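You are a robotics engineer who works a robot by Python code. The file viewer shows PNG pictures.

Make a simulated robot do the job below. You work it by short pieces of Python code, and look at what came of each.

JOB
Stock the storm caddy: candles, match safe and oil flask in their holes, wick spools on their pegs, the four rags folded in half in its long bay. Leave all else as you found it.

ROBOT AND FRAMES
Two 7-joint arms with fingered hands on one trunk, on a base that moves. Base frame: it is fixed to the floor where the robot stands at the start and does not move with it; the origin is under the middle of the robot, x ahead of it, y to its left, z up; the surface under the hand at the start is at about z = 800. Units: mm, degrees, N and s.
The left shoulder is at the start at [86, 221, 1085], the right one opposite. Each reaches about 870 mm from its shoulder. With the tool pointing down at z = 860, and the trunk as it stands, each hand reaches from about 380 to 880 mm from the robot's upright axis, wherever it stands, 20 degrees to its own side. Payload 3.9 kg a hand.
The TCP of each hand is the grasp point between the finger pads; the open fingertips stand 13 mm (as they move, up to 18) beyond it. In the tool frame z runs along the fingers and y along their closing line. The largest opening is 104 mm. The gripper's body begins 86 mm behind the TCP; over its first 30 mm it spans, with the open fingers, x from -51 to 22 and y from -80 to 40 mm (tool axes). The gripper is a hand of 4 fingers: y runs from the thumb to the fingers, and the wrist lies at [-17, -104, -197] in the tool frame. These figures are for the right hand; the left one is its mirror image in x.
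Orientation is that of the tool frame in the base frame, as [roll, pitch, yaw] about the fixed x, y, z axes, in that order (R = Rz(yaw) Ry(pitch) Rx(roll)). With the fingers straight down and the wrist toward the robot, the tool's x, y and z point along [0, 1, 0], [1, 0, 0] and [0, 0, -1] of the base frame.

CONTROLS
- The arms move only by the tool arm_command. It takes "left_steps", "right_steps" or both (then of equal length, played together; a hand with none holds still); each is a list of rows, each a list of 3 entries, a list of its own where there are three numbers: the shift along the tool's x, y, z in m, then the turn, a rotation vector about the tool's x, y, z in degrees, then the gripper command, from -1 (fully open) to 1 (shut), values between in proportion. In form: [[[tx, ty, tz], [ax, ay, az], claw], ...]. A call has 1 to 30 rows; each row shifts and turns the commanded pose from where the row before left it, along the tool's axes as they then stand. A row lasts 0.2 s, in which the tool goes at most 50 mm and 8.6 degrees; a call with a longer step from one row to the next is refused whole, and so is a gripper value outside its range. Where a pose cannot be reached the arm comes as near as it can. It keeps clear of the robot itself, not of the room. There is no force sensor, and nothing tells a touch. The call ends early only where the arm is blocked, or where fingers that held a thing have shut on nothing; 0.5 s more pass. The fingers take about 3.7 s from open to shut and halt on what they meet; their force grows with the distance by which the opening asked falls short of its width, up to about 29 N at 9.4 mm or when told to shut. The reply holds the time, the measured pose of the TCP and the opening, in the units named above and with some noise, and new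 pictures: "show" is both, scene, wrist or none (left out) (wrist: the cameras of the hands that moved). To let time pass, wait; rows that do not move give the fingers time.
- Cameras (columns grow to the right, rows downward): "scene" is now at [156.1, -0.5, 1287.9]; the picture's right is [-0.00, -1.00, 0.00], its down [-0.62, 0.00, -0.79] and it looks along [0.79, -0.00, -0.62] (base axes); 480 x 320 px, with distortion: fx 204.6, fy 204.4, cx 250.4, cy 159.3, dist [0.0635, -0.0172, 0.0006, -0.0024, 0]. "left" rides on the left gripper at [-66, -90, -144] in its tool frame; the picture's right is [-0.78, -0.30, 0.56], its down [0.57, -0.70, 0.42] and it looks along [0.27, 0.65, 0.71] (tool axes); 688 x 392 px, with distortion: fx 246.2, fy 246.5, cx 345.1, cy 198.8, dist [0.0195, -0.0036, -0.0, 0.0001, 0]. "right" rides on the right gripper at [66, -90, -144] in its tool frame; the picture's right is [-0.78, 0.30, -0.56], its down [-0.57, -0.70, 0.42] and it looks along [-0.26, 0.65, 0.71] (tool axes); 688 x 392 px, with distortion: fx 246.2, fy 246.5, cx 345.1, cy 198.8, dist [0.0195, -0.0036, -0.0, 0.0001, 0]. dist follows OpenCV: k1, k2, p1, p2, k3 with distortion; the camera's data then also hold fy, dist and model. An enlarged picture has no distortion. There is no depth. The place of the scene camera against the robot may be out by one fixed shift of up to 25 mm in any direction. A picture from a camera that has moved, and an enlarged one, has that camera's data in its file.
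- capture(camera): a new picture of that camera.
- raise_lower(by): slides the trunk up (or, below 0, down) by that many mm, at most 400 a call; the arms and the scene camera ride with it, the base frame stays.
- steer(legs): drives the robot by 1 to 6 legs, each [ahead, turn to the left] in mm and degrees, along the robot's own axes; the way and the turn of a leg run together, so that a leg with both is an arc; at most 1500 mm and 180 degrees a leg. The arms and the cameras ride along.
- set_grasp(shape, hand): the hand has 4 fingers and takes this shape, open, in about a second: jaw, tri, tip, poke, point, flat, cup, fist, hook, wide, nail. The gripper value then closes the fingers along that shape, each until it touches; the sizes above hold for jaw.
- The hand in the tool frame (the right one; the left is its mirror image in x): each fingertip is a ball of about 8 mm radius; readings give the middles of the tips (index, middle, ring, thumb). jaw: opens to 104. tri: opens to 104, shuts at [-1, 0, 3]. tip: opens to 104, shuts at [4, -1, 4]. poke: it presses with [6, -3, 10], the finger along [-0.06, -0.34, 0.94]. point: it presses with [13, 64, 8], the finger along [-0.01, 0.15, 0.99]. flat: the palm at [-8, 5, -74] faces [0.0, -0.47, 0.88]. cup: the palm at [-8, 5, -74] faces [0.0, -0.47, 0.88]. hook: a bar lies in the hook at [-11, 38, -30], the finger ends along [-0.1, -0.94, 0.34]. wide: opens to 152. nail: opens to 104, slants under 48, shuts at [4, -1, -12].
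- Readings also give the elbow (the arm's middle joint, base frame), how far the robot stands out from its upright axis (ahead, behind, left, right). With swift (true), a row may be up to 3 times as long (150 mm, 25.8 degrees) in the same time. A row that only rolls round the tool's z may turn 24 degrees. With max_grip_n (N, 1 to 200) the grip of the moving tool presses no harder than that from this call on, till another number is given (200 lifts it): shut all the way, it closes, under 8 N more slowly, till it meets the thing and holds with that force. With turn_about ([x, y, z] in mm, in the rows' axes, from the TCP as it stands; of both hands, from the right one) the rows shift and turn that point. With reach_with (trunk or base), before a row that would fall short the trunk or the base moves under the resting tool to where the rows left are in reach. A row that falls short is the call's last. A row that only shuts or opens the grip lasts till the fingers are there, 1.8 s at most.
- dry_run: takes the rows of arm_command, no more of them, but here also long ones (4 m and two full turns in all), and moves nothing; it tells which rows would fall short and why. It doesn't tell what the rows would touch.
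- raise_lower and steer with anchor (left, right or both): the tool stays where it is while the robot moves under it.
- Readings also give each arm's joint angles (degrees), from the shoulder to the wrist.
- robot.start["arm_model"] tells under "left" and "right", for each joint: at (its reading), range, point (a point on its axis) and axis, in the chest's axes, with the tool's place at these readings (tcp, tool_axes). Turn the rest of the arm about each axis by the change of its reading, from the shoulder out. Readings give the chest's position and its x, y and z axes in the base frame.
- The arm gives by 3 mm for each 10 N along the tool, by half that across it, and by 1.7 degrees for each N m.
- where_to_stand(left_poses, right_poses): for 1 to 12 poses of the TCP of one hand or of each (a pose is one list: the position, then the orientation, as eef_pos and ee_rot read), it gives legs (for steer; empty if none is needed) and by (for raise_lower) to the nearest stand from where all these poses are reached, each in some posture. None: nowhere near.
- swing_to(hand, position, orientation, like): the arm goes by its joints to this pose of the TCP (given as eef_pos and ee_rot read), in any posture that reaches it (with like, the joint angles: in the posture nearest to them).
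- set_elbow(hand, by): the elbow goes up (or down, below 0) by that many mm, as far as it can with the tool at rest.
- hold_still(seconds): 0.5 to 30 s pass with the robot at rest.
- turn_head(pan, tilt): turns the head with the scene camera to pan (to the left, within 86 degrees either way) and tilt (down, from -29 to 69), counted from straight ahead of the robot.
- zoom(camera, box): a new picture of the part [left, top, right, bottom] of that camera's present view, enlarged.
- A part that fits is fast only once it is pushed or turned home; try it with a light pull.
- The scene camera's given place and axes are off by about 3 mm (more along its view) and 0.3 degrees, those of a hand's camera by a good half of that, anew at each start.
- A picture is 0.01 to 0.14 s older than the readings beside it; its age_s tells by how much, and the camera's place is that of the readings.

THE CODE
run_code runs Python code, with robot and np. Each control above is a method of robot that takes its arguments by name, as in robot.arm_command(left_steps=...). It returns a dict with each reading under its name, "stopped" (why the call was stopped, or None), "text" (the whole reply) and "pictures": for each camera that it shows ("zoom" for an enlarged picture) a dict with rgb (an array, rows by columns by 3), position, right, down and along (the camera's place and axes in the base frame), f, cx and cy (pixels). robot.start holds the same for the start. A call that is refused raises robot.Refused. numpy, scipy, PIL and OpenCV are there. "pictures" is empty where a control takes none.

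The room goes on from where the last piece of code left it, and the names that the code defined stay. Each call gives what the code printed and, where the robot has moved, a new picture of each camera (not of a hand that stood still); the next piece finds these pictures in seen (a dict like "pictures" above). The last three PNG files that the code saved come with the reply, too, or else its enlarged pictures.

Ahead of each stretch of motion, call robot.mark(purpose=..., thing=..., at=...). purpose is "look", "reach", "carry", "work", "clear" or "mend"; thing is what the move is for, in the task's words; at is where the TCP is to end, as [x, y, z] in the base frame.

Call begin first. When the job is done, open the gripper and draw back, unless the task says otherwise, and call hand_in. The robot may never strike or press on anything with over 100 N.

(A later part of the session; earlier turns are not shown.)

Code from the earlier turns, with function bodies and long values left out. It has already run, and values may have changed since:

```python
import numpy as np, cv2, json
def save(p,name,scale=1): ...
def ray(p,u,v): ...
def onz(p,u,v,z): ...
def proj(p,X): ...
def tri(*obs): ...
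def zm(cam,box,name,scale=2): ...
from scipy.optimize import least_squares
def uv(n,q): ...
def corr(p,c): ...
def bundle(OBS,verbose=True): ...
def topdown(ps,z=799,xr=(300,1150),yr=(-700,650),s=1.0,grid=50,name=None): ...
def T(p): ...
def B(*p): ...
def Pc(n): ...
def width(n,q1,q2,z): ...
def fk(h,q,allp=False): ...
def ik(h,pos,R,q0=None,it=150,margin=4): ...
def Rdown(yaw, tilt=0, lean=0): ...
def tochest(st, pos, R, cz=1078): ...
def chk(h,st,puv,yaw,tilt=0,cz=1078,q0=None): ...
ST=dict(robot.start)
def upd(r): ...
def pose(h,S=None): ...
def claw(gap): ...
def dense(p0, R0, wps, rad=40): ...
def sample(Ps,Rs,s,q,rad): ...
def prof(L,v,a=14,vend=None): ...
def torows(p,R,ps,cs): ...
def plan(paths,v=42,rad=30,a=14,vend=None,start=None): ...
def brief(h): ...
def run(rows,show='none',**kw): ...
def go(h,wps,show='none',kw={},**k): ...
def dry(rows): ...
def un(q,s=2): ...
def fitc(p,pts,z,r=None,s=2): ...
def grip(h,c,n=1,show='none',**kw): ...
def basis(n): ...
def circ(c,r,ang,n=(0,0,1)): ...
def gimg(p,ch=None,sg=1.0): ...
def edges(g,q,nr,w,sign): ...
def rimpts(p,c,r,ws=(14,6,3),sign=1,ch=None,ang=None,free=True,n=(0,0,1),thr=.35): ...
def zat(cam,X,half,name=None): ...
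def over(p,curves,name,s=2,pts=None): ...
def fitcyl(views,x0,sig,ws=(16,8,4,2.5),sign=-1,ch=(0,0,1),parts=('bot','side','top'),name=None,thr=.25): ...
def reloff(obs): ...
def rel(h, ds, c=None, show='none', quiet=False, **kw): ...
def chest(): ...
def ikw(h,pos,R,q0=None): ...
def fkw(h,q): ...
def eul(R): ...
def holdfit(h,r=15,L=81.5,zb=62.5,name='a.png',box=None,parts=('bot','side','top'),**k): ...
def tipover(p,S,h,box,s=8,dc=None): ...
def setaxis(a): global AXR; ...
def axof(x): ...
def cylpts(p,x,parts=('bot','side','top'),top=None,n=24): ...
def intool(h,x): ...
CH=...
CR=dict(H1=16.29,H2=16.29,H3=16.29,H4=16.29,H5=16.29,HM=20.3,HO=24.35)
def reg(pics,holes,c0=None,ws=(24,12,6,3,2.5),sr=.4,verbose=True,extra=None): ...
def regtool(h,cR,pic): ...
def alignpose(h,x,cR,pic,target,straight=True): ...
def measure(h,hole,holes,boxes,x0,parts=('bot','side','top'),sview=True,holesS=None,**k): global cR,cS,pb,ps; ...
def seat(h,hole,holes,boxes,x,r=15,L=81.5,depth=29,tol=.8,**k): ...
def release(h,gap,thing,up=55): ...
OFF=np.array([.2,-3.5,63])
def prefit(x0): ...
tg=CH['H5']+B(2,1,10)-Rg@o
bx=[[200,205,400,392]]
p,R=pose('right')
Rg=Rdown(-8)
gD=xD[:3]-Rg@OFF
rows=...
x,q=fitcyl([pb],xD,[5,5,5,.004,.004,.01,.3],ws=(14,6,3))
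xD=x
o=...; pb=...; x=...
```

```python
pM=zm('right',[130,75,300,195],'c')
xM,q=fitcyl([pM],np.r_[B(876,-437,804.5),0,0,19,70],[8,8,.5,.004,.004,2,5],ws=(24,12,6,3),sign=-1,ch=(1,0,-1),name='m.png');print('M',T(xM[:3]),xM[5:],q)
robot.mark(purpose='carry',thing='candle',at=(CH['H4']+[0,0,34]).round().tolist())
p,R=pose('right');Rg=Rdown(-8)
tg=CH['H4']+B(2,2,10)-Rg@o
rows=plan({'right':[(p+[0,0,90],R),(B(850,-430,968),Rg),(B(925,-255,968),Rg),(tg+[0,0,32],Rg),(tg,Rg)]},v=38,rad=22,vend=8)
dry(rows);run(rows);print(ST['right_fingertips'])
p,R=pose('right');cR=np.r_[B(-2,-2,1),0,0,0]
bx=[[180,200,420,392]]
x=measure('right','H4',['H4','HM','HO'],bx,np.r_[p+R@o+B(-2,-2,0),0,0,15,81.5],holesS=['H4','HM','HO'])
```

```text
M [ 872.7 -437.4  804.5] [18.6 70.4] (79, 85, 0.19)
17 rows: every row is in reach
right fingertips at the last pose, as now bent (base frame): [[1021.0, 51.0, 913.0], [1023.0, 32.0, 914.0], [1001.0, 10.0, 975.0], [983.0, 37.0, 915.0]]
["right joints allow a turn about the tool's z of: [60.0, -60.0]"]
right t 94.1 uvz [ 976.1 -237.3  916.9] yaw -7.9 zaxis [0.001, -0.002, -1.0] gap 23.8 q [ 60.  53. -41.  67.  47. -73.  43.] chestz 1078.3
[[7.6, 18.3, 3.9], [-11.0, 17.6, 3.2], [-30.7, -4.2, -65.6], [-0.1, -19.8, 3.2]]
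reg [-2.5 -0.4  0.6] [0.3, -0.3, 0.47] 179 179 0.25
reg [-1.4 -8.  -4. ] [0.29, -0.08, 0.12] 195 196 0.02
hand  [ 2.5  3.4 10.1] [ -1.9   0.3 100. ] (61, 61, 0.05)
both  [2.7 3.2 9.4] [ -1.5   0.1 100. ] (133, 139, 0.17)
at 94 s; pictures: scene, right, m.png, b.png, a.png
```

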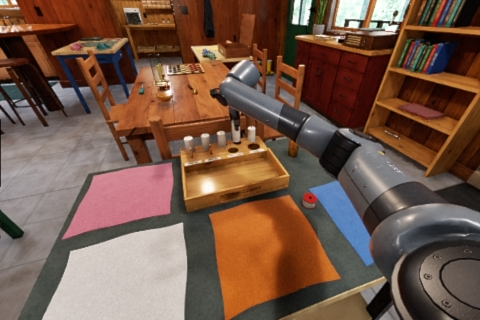

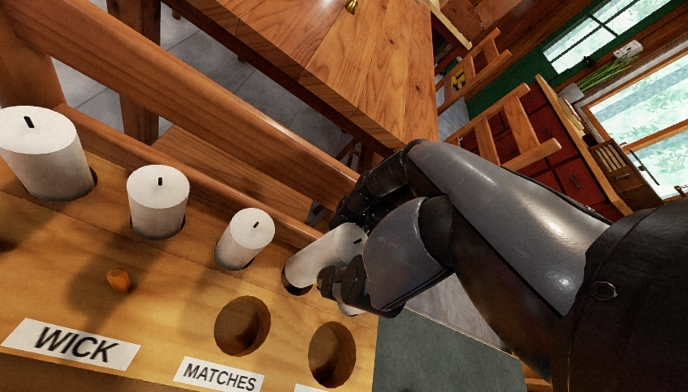

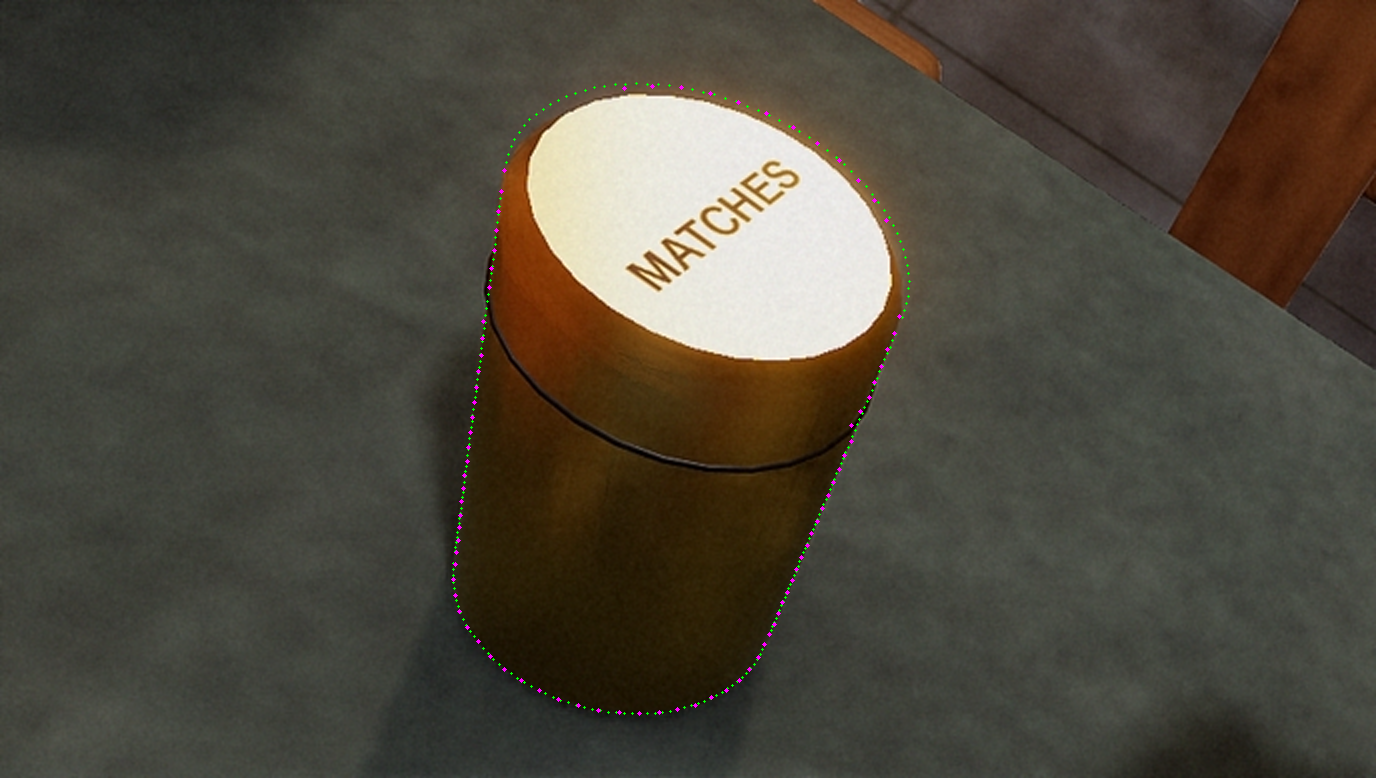

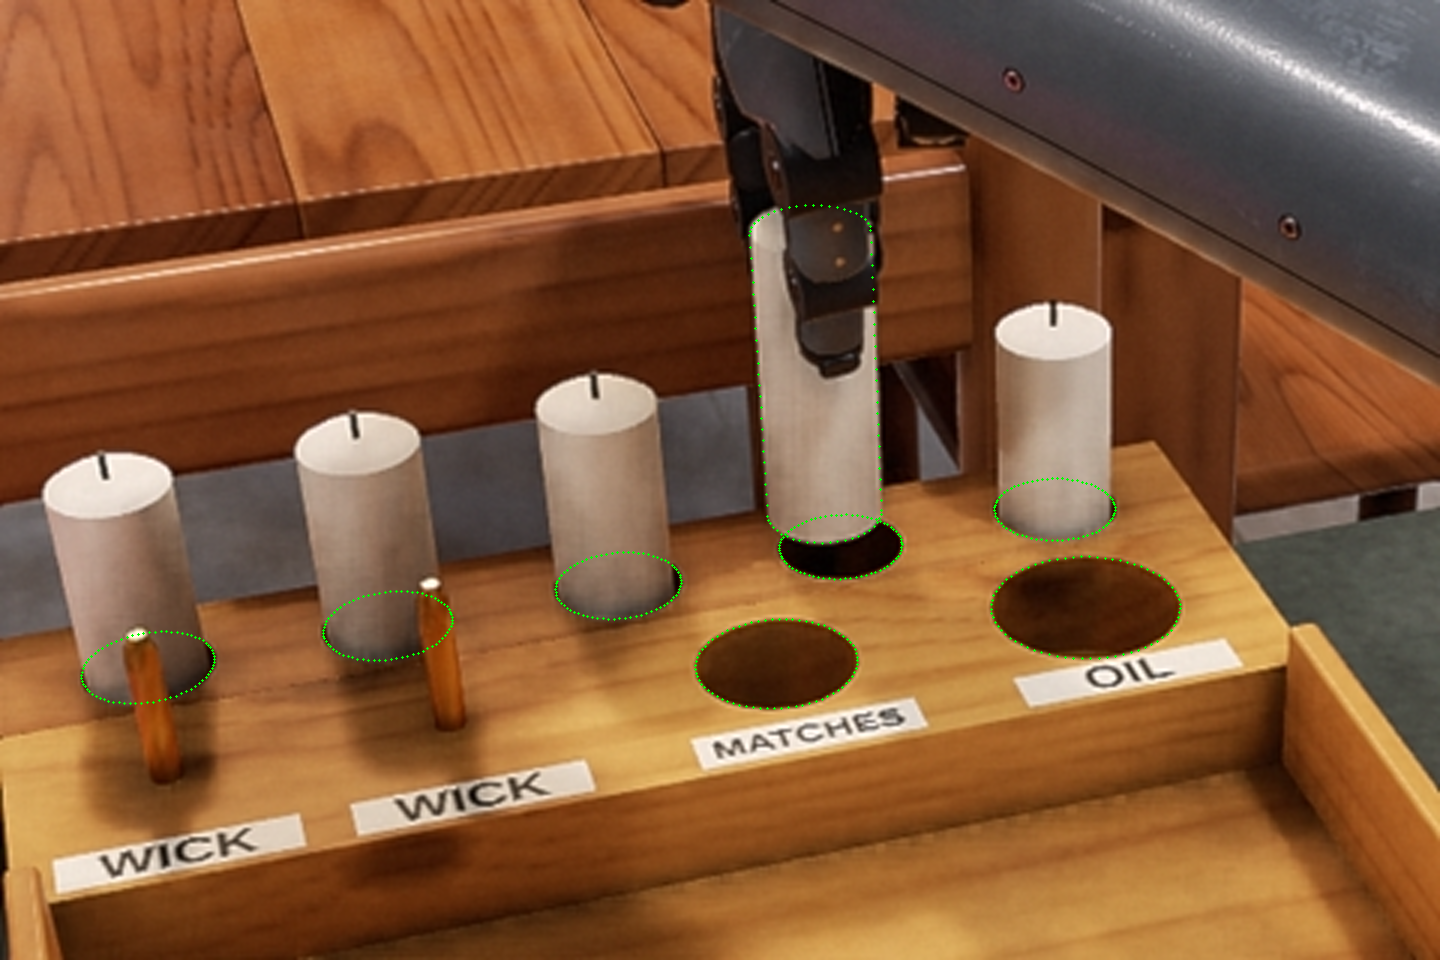

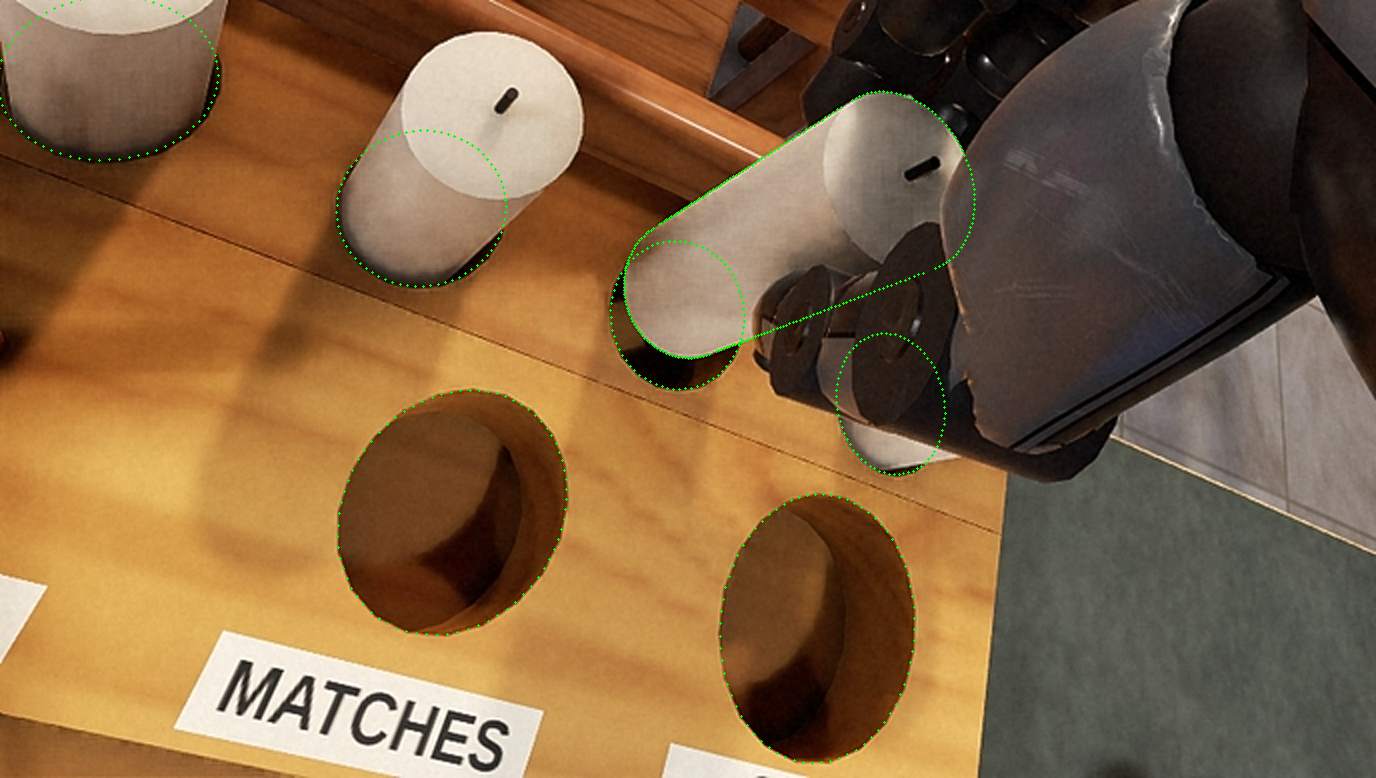

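```python
vr=corr(pb,cR)
for k,qs in [('HM',[(490,425),(515,465),(520,510),(505,560),(465,605)]),('HO',[(805,520),(835,570),(843,630),(833,695),(810,735)])]:
    for dz in (26,30,34): print(k,dz,np.linalg.norm(np.array([onz(vr,*un(q),845-dz) for q in qs])[:,:2]-CH[k][:2],axis=1),CR[k])
x,ok=seat('right','H4',['H4','HM','HO'],bx,x,sview=False)
x=measure('right','H4',['HM','HO'],bx,np.r_[CH['H4']+[0,0,-29],0,0,15,81.5],parts=('side','top','topn'),sview=False)
```

```text
HM 26 [20.4 19.5 19.3 19.3 19.3] 20.3
HM 30 [21.4 20.7 20.5 20.4 19.9] 20.3
HM 34 [22.4 22.  21.7 21.4 20.6] 20.3
HO 26 [23.4 21.9 22.  24.4 26. ] 24.35
HO 30 [24.8 24.2 24.5 26.6 27.6] 24.35
HO 34 [26.4 26.6 27.  28.9 29.3] 24.35
["right joints allow a turn about the tool's z of: [60.0, -60.0]"]
right t 95.0 uvz [ 974.1 -240.6  910.8] yaw -7.9 zaxis [-0.015, -0.005, -1.0] gap 23.8 q [ 60.  53. -41.  67.  47. -73.  42.] chestz 1078.3
reg [-3.1 -0.3  0.3] [0.32, -0.46, 0.43] 180 184 0.25
hand  [-0.3 -0.1  3.9] [ -0.6   0.7 100. ] (66, 66, 0.01)
["right joints allow a turn about the tool's z of: [60.0, -50.0]"]
right t 96.8 uvz [ 974.3 -240.4  878.3] yaw -7.9 zaxis [-0.013, -0.005, -1.0] gap 24.0 q [ 57.  52. -41.  67.  45. -70.  44.] chestz 1078.3
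[[7.6, 18.3, 3.9], [-11.0, 17.6, 3.2], [-30.7, -4.2, -65.6], [0.3, -21.6, 1.8]]
reg [-2.  -0.3  0. ] [0.13, -0.23, 0.46] 128 131 0.25
hand  [  0.9  -2.8 -31.1] [  0.9   2.7 100. ] (50, 54, 0.16)
at 97 s; pictures: scene, right, a.png
```

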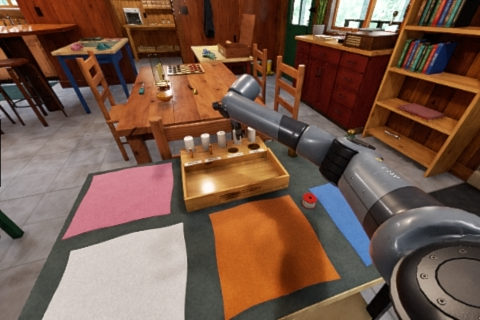

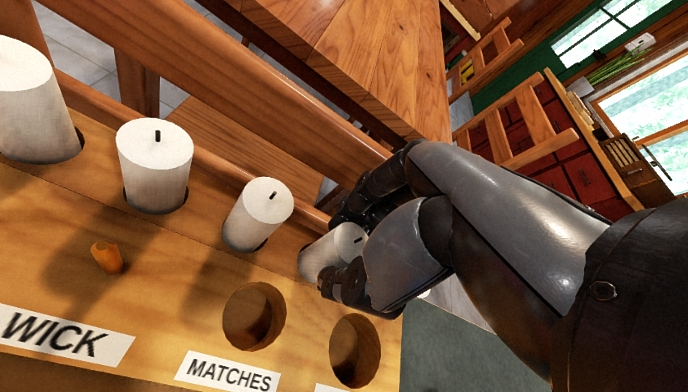

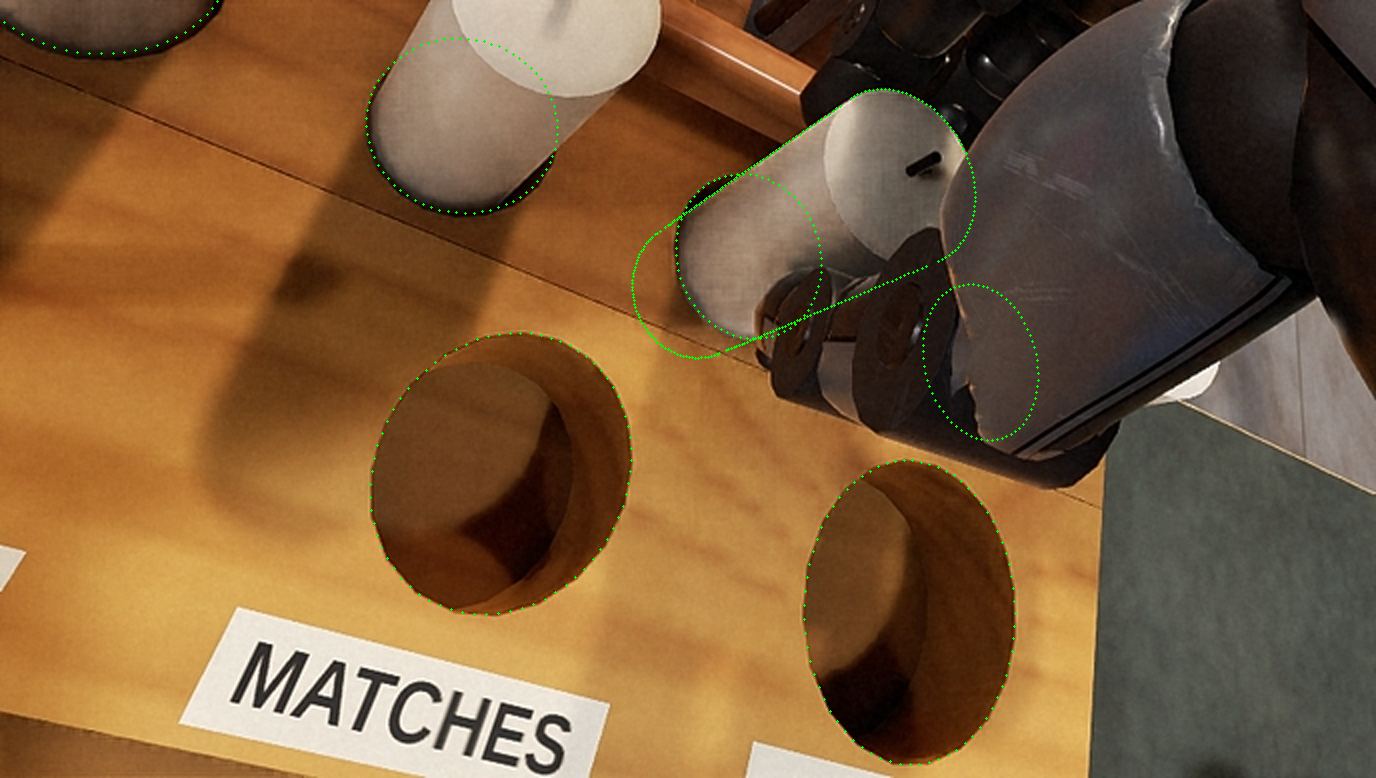

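```python
release('right',42,'candle')
p,R=pose('right');Rg=Rdown(62,0,-10)
def gpose(bottom,hgrip,Rg,off=(0,-3.3,3.3)): return np.array(bottom)+[0,0,hgrip]-Rg@np.array(off)
gM=gpose(xM[:3]+B(1,0,0),51,Rg)
robot.mark(purpose='reach',thing='match safe',at=gM.round().tolist())
rows=plan({'right':[(p+[0,0,62],R),(B(925,-290,955),Rdown(10),claw(58)),(gM+[0,0,75],Rg),(gM+[0,0,48],Rg)]},v=44,rad=25)
dry(rows);run(rows)
pb=zm('right',[190,160,410,320],'b')
x,q=fitcyl([pb],np.r_[xM[:3],0,0,18.8,69],[5,5,1,.004,.004,1,3],ws=(14,6,3),ch=(1,0,-1),name='a.png');print(T(x[:3]),x[5:],q,ST['right_fingertips'])
```

```text
["right joints allow a turn about the tool's z of: [60.0, -50.0]"]
right t 98.5 uvz [ 974.2 -240.1  877.5] yaw -7.9 zaxis [-0.013, -0.007, -1.0] gap 41.3 q [ 57.  52. -41.  67.  46. -70.  44.] chestz 1078.3
14 rows: every row is in reach
right fingertips at the last pose, as now bent (base frame): [[959.0, -147.0, 901.0], [978.0, -152.0, 904.0], [979.0, -188.0, 964.0], [955.0, -206.0, 903.0]]
["right joints allow a turn about the tool's z of: [200.0, -20.0]"]
right t 101.8 uvz [ 874.8 -434.9  906.1] yaw 62.1 zaxis [0.155, -0.075, -0.985] gap 56.4 q [ 38.  73. -14.  64.  97. -78. -61.] chestz 1078.3
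[ 873.4 -441.4  804.5] [18.  72.1] (60, 75, 0.48) [[10.1, 36.9, 4.8], [-11.0, 36.9, 3.9], [-30.4, -6.8, -53.9], [0.0, -37.1, 3.4]]
at 102 s; pictures: scene, right, b.png, a.png
```

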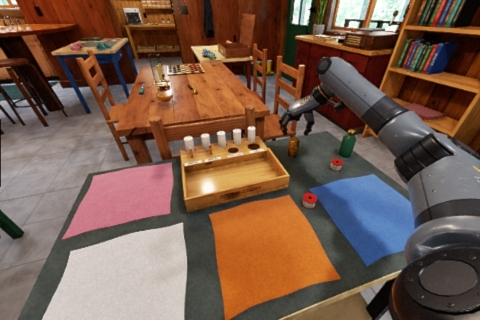

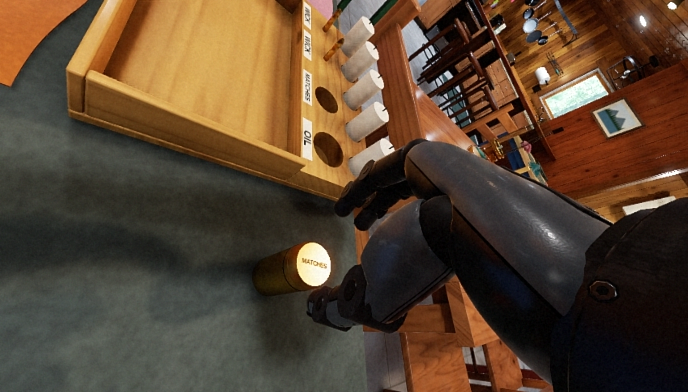

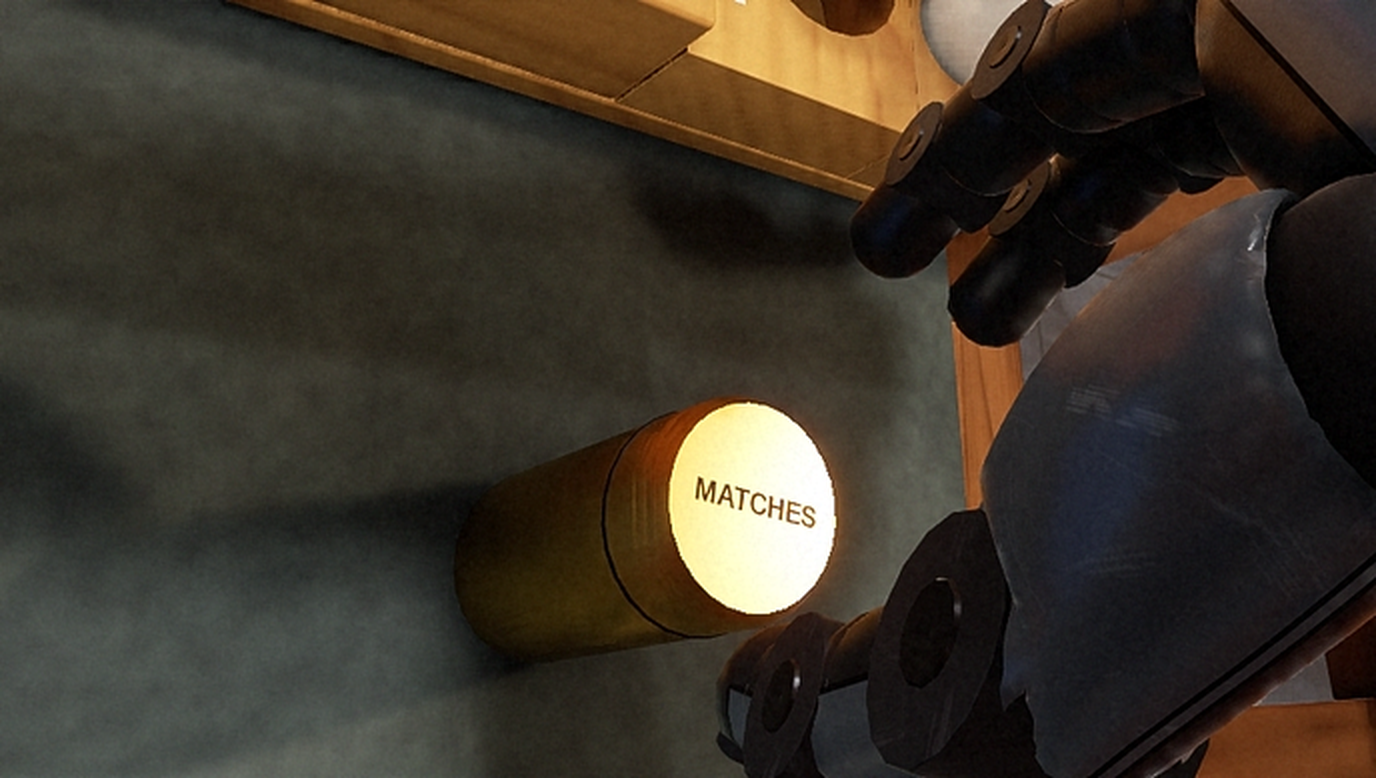

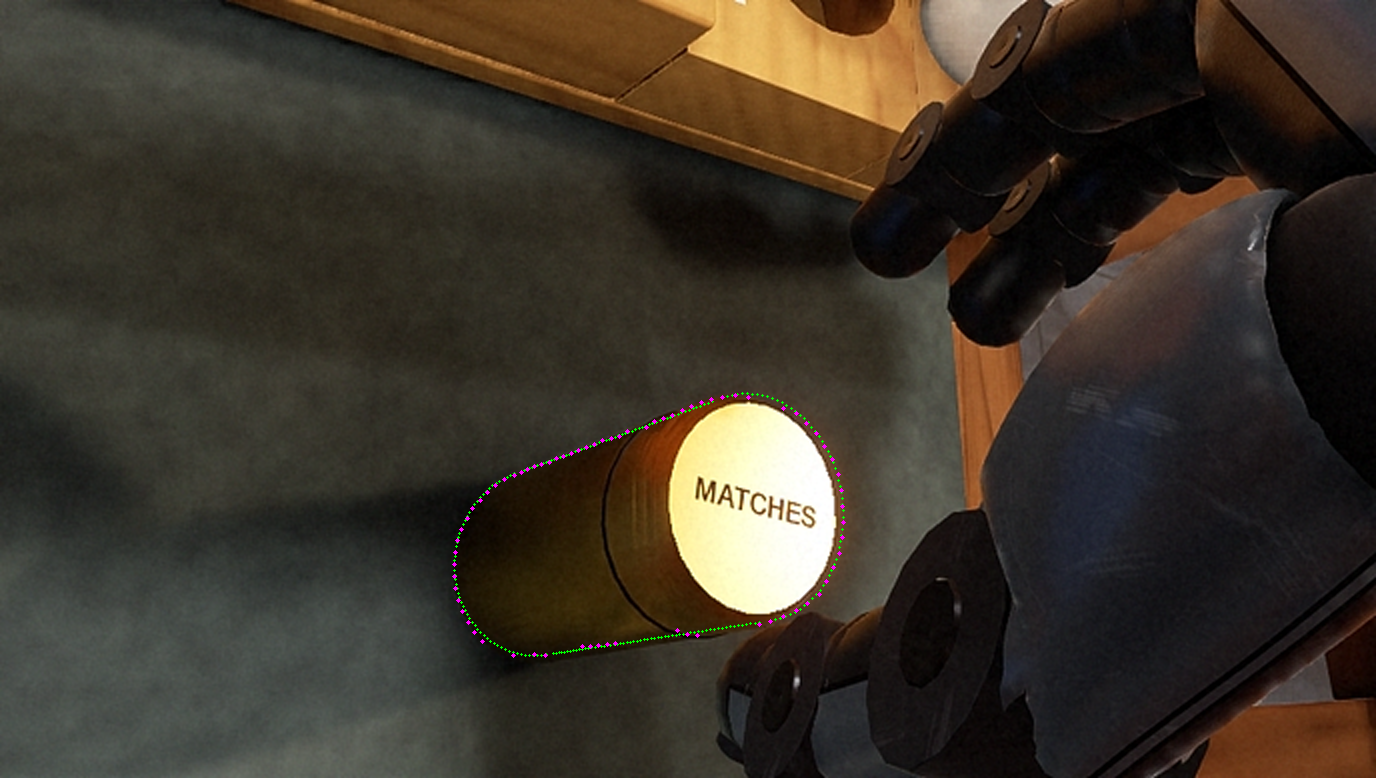

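```python
def revpts(p,x,feats,n=24):
    # x: bottom(3),tilt(2),shape params...; feats: (kind, fr(x), fh(x), channel, sign)
    c=x[:3];ax=axof(x);a,b,_=basis(ax);d=p['position']-c;a0=np.arctan2(d@b,d@a);D=np.hypot(d@a,d@b);out=[]
    for kind,fr,fh,ch,sg in feats:
        r=fr(x);h=fh(x);ht=np.arccos(min(r/D,.999))
        if kind=='side': an=np.r_[np.full(n,a0-ht),np.full(n,a0+ht)];hh=np.tile(np.linspace(h[0],h[1],n),2)
        else:
            an={'near':a0+np.linspace(-ht,ht,n),'far':a0+np.linspace(ht,2*np.pi-ht,n),'all':a0+np.linspace(0,2*np.pi,2*n,endpoint=False)}[kind];hh=np.full(len(an),h)
        f=lambda an,h,rr:c+rr*(np.cos(an)[:,None]*a+np.sin(an)[:,None]*b)+h[:,None]*ax
        W=f(an,hh,r);q=proj(p,W);t=proj(p,f(an,hh+.5,r) if kind=='side' else f(an+.01,hh,r))-q
        nr=np.c_[t[:,1],-t[:,0]];nr/=np.linalg.norm(nr,axis=1)[:,None];nr*=np.sign(((q-proj(p,f(an,hh,r*.5)))*nr).sum(1))[:,None]
        out.append((q,nr,W))
    return out
def fitrev(views,x0,sig,feats,ws=(16,8,4,2.5),name=None,thr=.3):
    x0=np.array(x0,float);x=x0.copy();sig=np.array(sig,float)
    FE=feats if isinstance(feats[0],list) else [feats]*len(views)
    gs=[[gimg(p,f[3]) for f in fe] for p,fe in zip(views,FE)]
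    for w in ws:
        ob=[]
        for p,g,fe in zip(views,gs,FE):
            E_=[];N_=[];K_=[]
            for (q,nr,_),gi,f in zip(revpts(p,x,fe),g,fe):
                e,st=edges(gi,q,nr,w,f[4]);E_.append(e);N_.append(nr);K_.append(st>thr*np.percentile(st,80)+.5)
            ob.append((np.vstack(E_),np.vstack(N_),np.concatenate(K_)))
        def f(y):
            xx=x0+y*sig
            return np.concatenate([((np.vstack([o_[0] for o_ in revpts(p,xx,fe)])-e)*nr).sum(1)[ok]/.7 for p,fe,(e,nr,ok) in zip(views,FE,ob)])
        y=(x-x0)/sig
        for _ in range(4):
            wt=1/(1+(f(y)/max(w/4,1))**2);y=least_squares(lambda y:np.r_[f(y)*wt,y],y).x
        x=x0+y*sig
    res=f(y)*.7
    if name:
        for i,nm in enumerate(name.split(',')): over(views[i],[o_[2] for o_ in revpts(views[i],x,FE[i],n=50)],nm,pts=ob[i][0][ob[i][2]],s=2 if views[i]['rgb'].shape[1]>500 else 3)
    return x,(int((np.abs(res)<1).sum()),len(res),round(float(np.median(np.abs(res))),2))
BL=(0,0,1);GR=(1/3,1/3,1/3);YB=(1,0,-1)
FM=[('near',lambda x:x[5],lambda x:0,BL,1),('side',lambda x:x[5],lambda x:(2,50),BL,1),('all',lambda x:x[7],lambda x:x[6],GR,-1)]
xM,q=fitrev([pM],np.r_[xM[:3],0,0,18.7,70.4,17],[5,5,.3,.01,.01,1,3,2],FM,name='b.png');print(T(xM[:3]),np.round(xM[3:],3).tolist(),q)
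x,q=fitrev([pb],np.r_[x[:3],0,0,xM[5:]],[5,5,4,.01,.01,.02,.05,.02],FM,name='a.png');print(T(x[:3]),np.round(x[3:],3).tolist(),q)
```

```text
[ 872.7 -437.5  804.5] [-0.001, 0.013, 18.644, 70.667, 16.687] (102, 103, 0.2)
[ 873.3 -442.3  805.5] [-0.004, 0.012, 18.643, 70.667, 16.689] (117, 118, 0.01)
at 102 s; pictures: b.png, a.png
```

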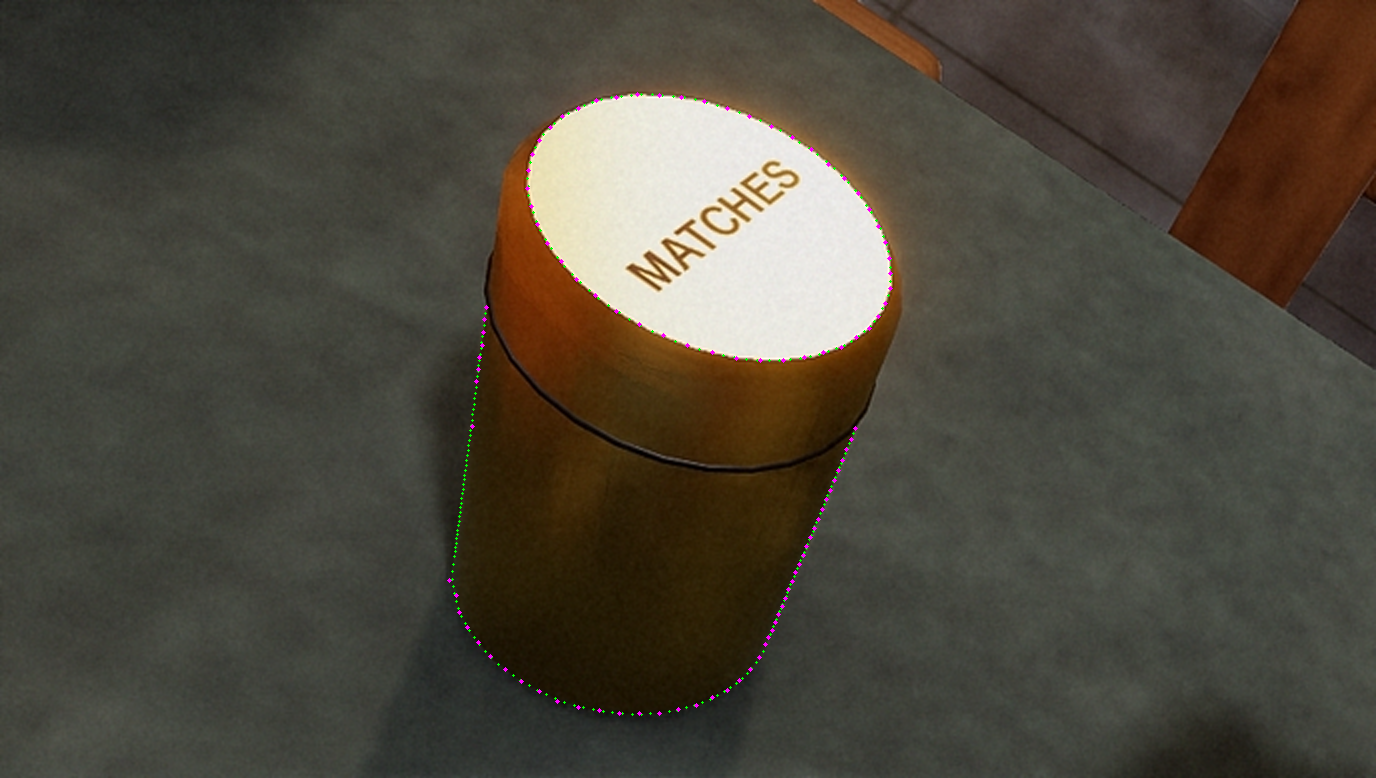

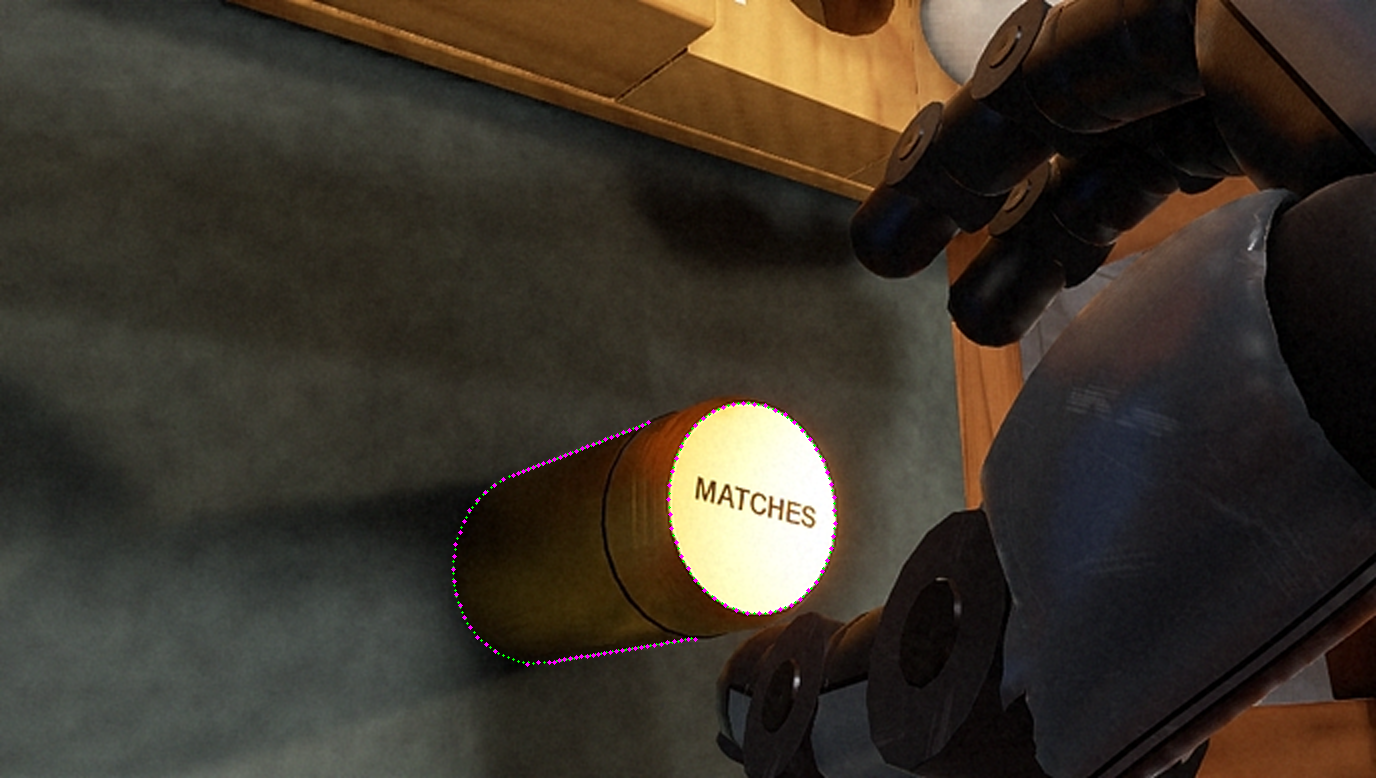

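```python
xM=x;OF=np.array([0,-3.3,3.3])
def axpt(h,x,hg): p,R=pose(h);return R.T@(x[:3]+axof(x)*hg-p)
gM=xM[:3]+axof(xM)*51-Rg@OF
go('right',[(gM+[0,0,25],Rg,claw(54)),(gM,Rg)],v=18,a=9,rad=8)
pb=zm('right',[190,160,410,320],'b');SGM=[5,5,4,.01,.01,.02,.05,.02]
x,q=fitrev([pb],xM,SGM,FM,ws=(10,5,3));o=axpt('right',x,51);print(o,q)
if np.abs((o-OF)[:2]).max()<1.3:
    grip('right',claw(27),1,max_grip_n=7);print(ST['right_fingertips'])
    pb=zm('right',[190,160,410,320],'b')
    x,q=fitrev([pb],x,[5,5,4,.05,.05,.02,.05,.02],FM,ws=(10,5,3),name='a.png');print(axpt('right',x,51),np.round(x[3:5],3).tolist(),q)
```

```text
["right joints allow a turn about the tool's z of: [200.0, -20.0]"]
right t 103.1 uvz [ 874.6 -438.8  859.3] yaw 62.1 zaxis [0.152, -0.084, -0.985] gap 54.0 q [ 35.  72. -15.  63.  97. -74. -64.] chestz 1078.1
[ 0.5 -2.5  3.5] (76, 80, 0.03)
["right joints allow a turn about the tool's z of: [200.0, -20.0]"]
right t 104.2 uvz [ 874.7 -438.9  859.7] yaw 62.1 zaxis [0.152, -0.084, -0.985] gap 31.9 q [ 36.  72. -15.  63.  97. -74. -64.] chestz 1078.1
[[9.1, 23.6, 4.2], [-11.0, 24.2, 4.2], [-30.3, -6.2, -57.5], [-0.6, -24.2, 3.1]]
[ 0.4 -2.9  4.1] [-0.002, 0.009] (69, 73, 0.06)
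at 104 s; pictures: scene, right, b.png, a.png
```

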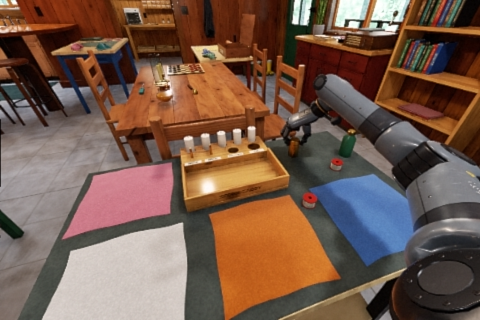

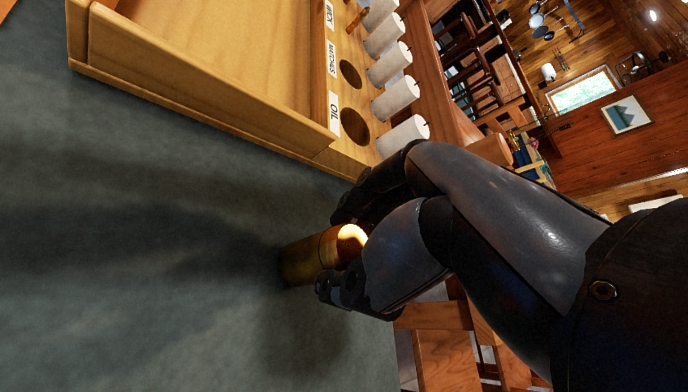

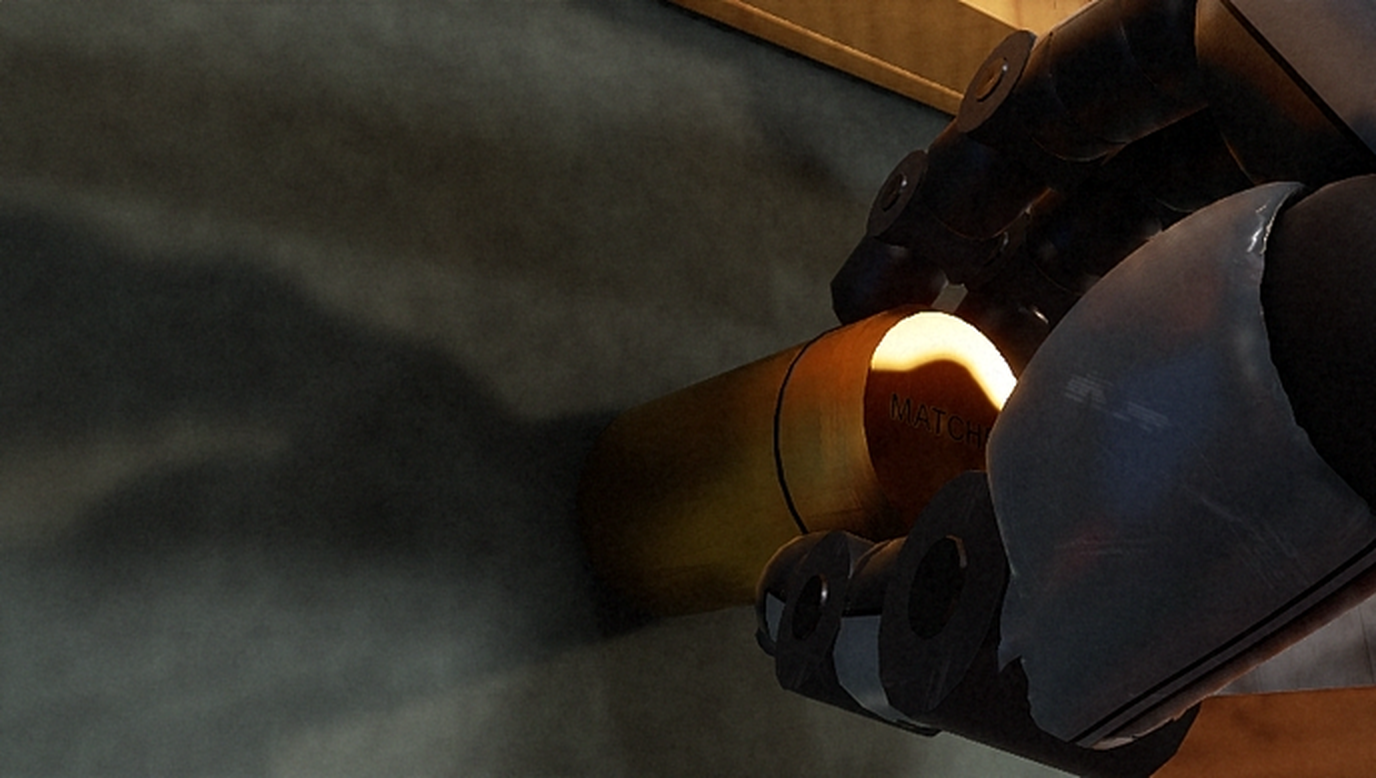

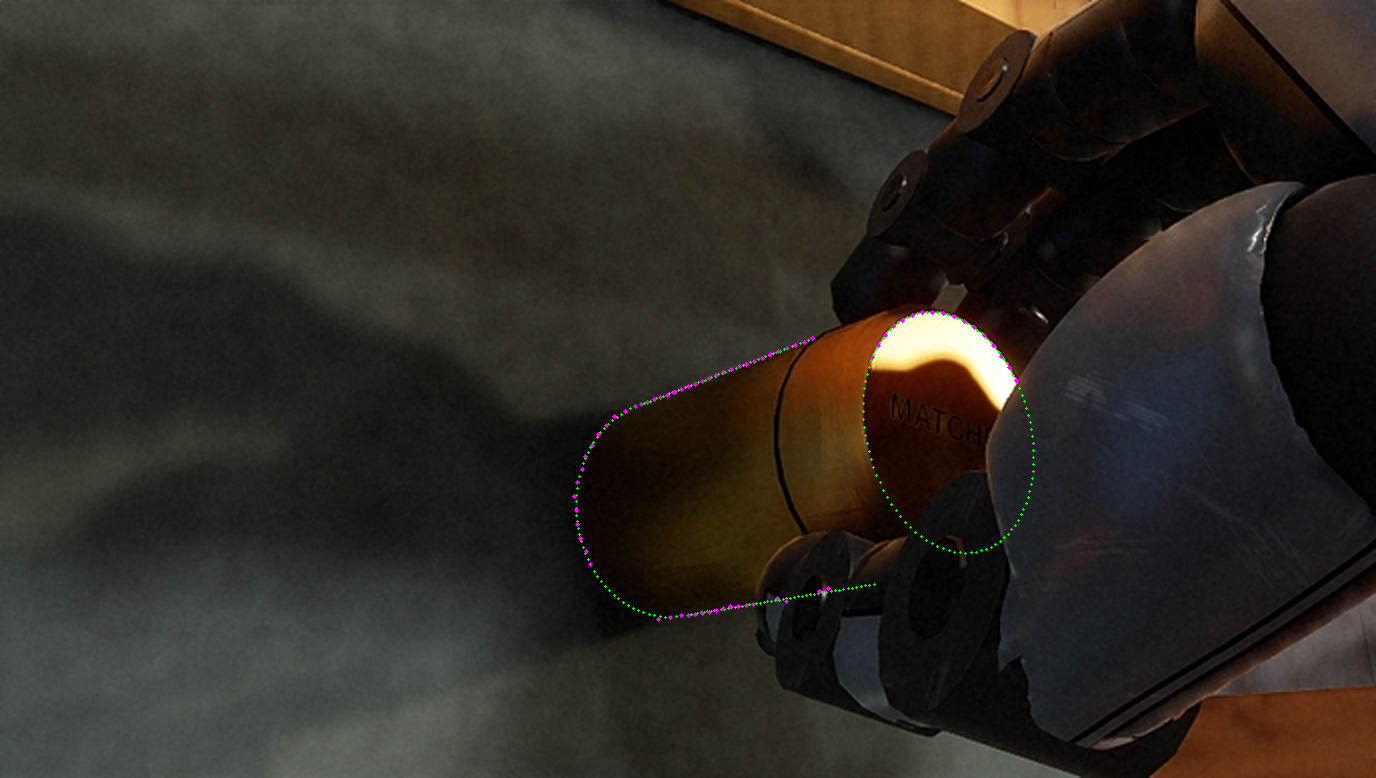

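```python
oM=intool('right',x)[0]
robot.mark(purpose='carry',thing='match safe',at=(CH['HM']+[0,0,25]).round().tolist())
p,R=pose('right');Rg=Rdown(86,0,-10)
tg=CH['HM']+B(-6,-42,26)-Rg@oM
rows=plan({'right':[(p+[0,0,70],R),(B(880,-380,942),Rdown(72,0,-10)),(tg+B(-14,-35,10),Rg),(tg,Rg)]},v=36,rad=22,vend=9)
dry(rows);run(rows);print(ST['right_fingertips'])
pb=zm('right',[190,150,420,370],'c');ps=zat('scene',B(960,-200,880),48,'s')
```

```text
11 rows: every row is in reach
right fingertips at the last pose, as now bent (base frame): [[935.0, 37.0, 921.0], [955.0, 41.0, 924.0], [969.0, 13.0, 989.0], [954.0, -8.0, 923.0]]
["right joints allow a turn about the tool's z of: [170.0, -10.0]"]
right t 107.0 uvz [ 916.1 -246.6  926.3] yaw 85.7 zaxis [0.172, -0.009, -0.985] gap 32.4 q [ 61.  55. -26.  55.  93. -87. -69.] chestz 1077.7
[[9.1, 23.6, 4.2], [-11.0, 24.2, 4.2], [-30.4, -4.0, -64.5], [1.0, -23.0, 3.0]]
at 107 s; pictures: scene, right, c.png, s.png
```

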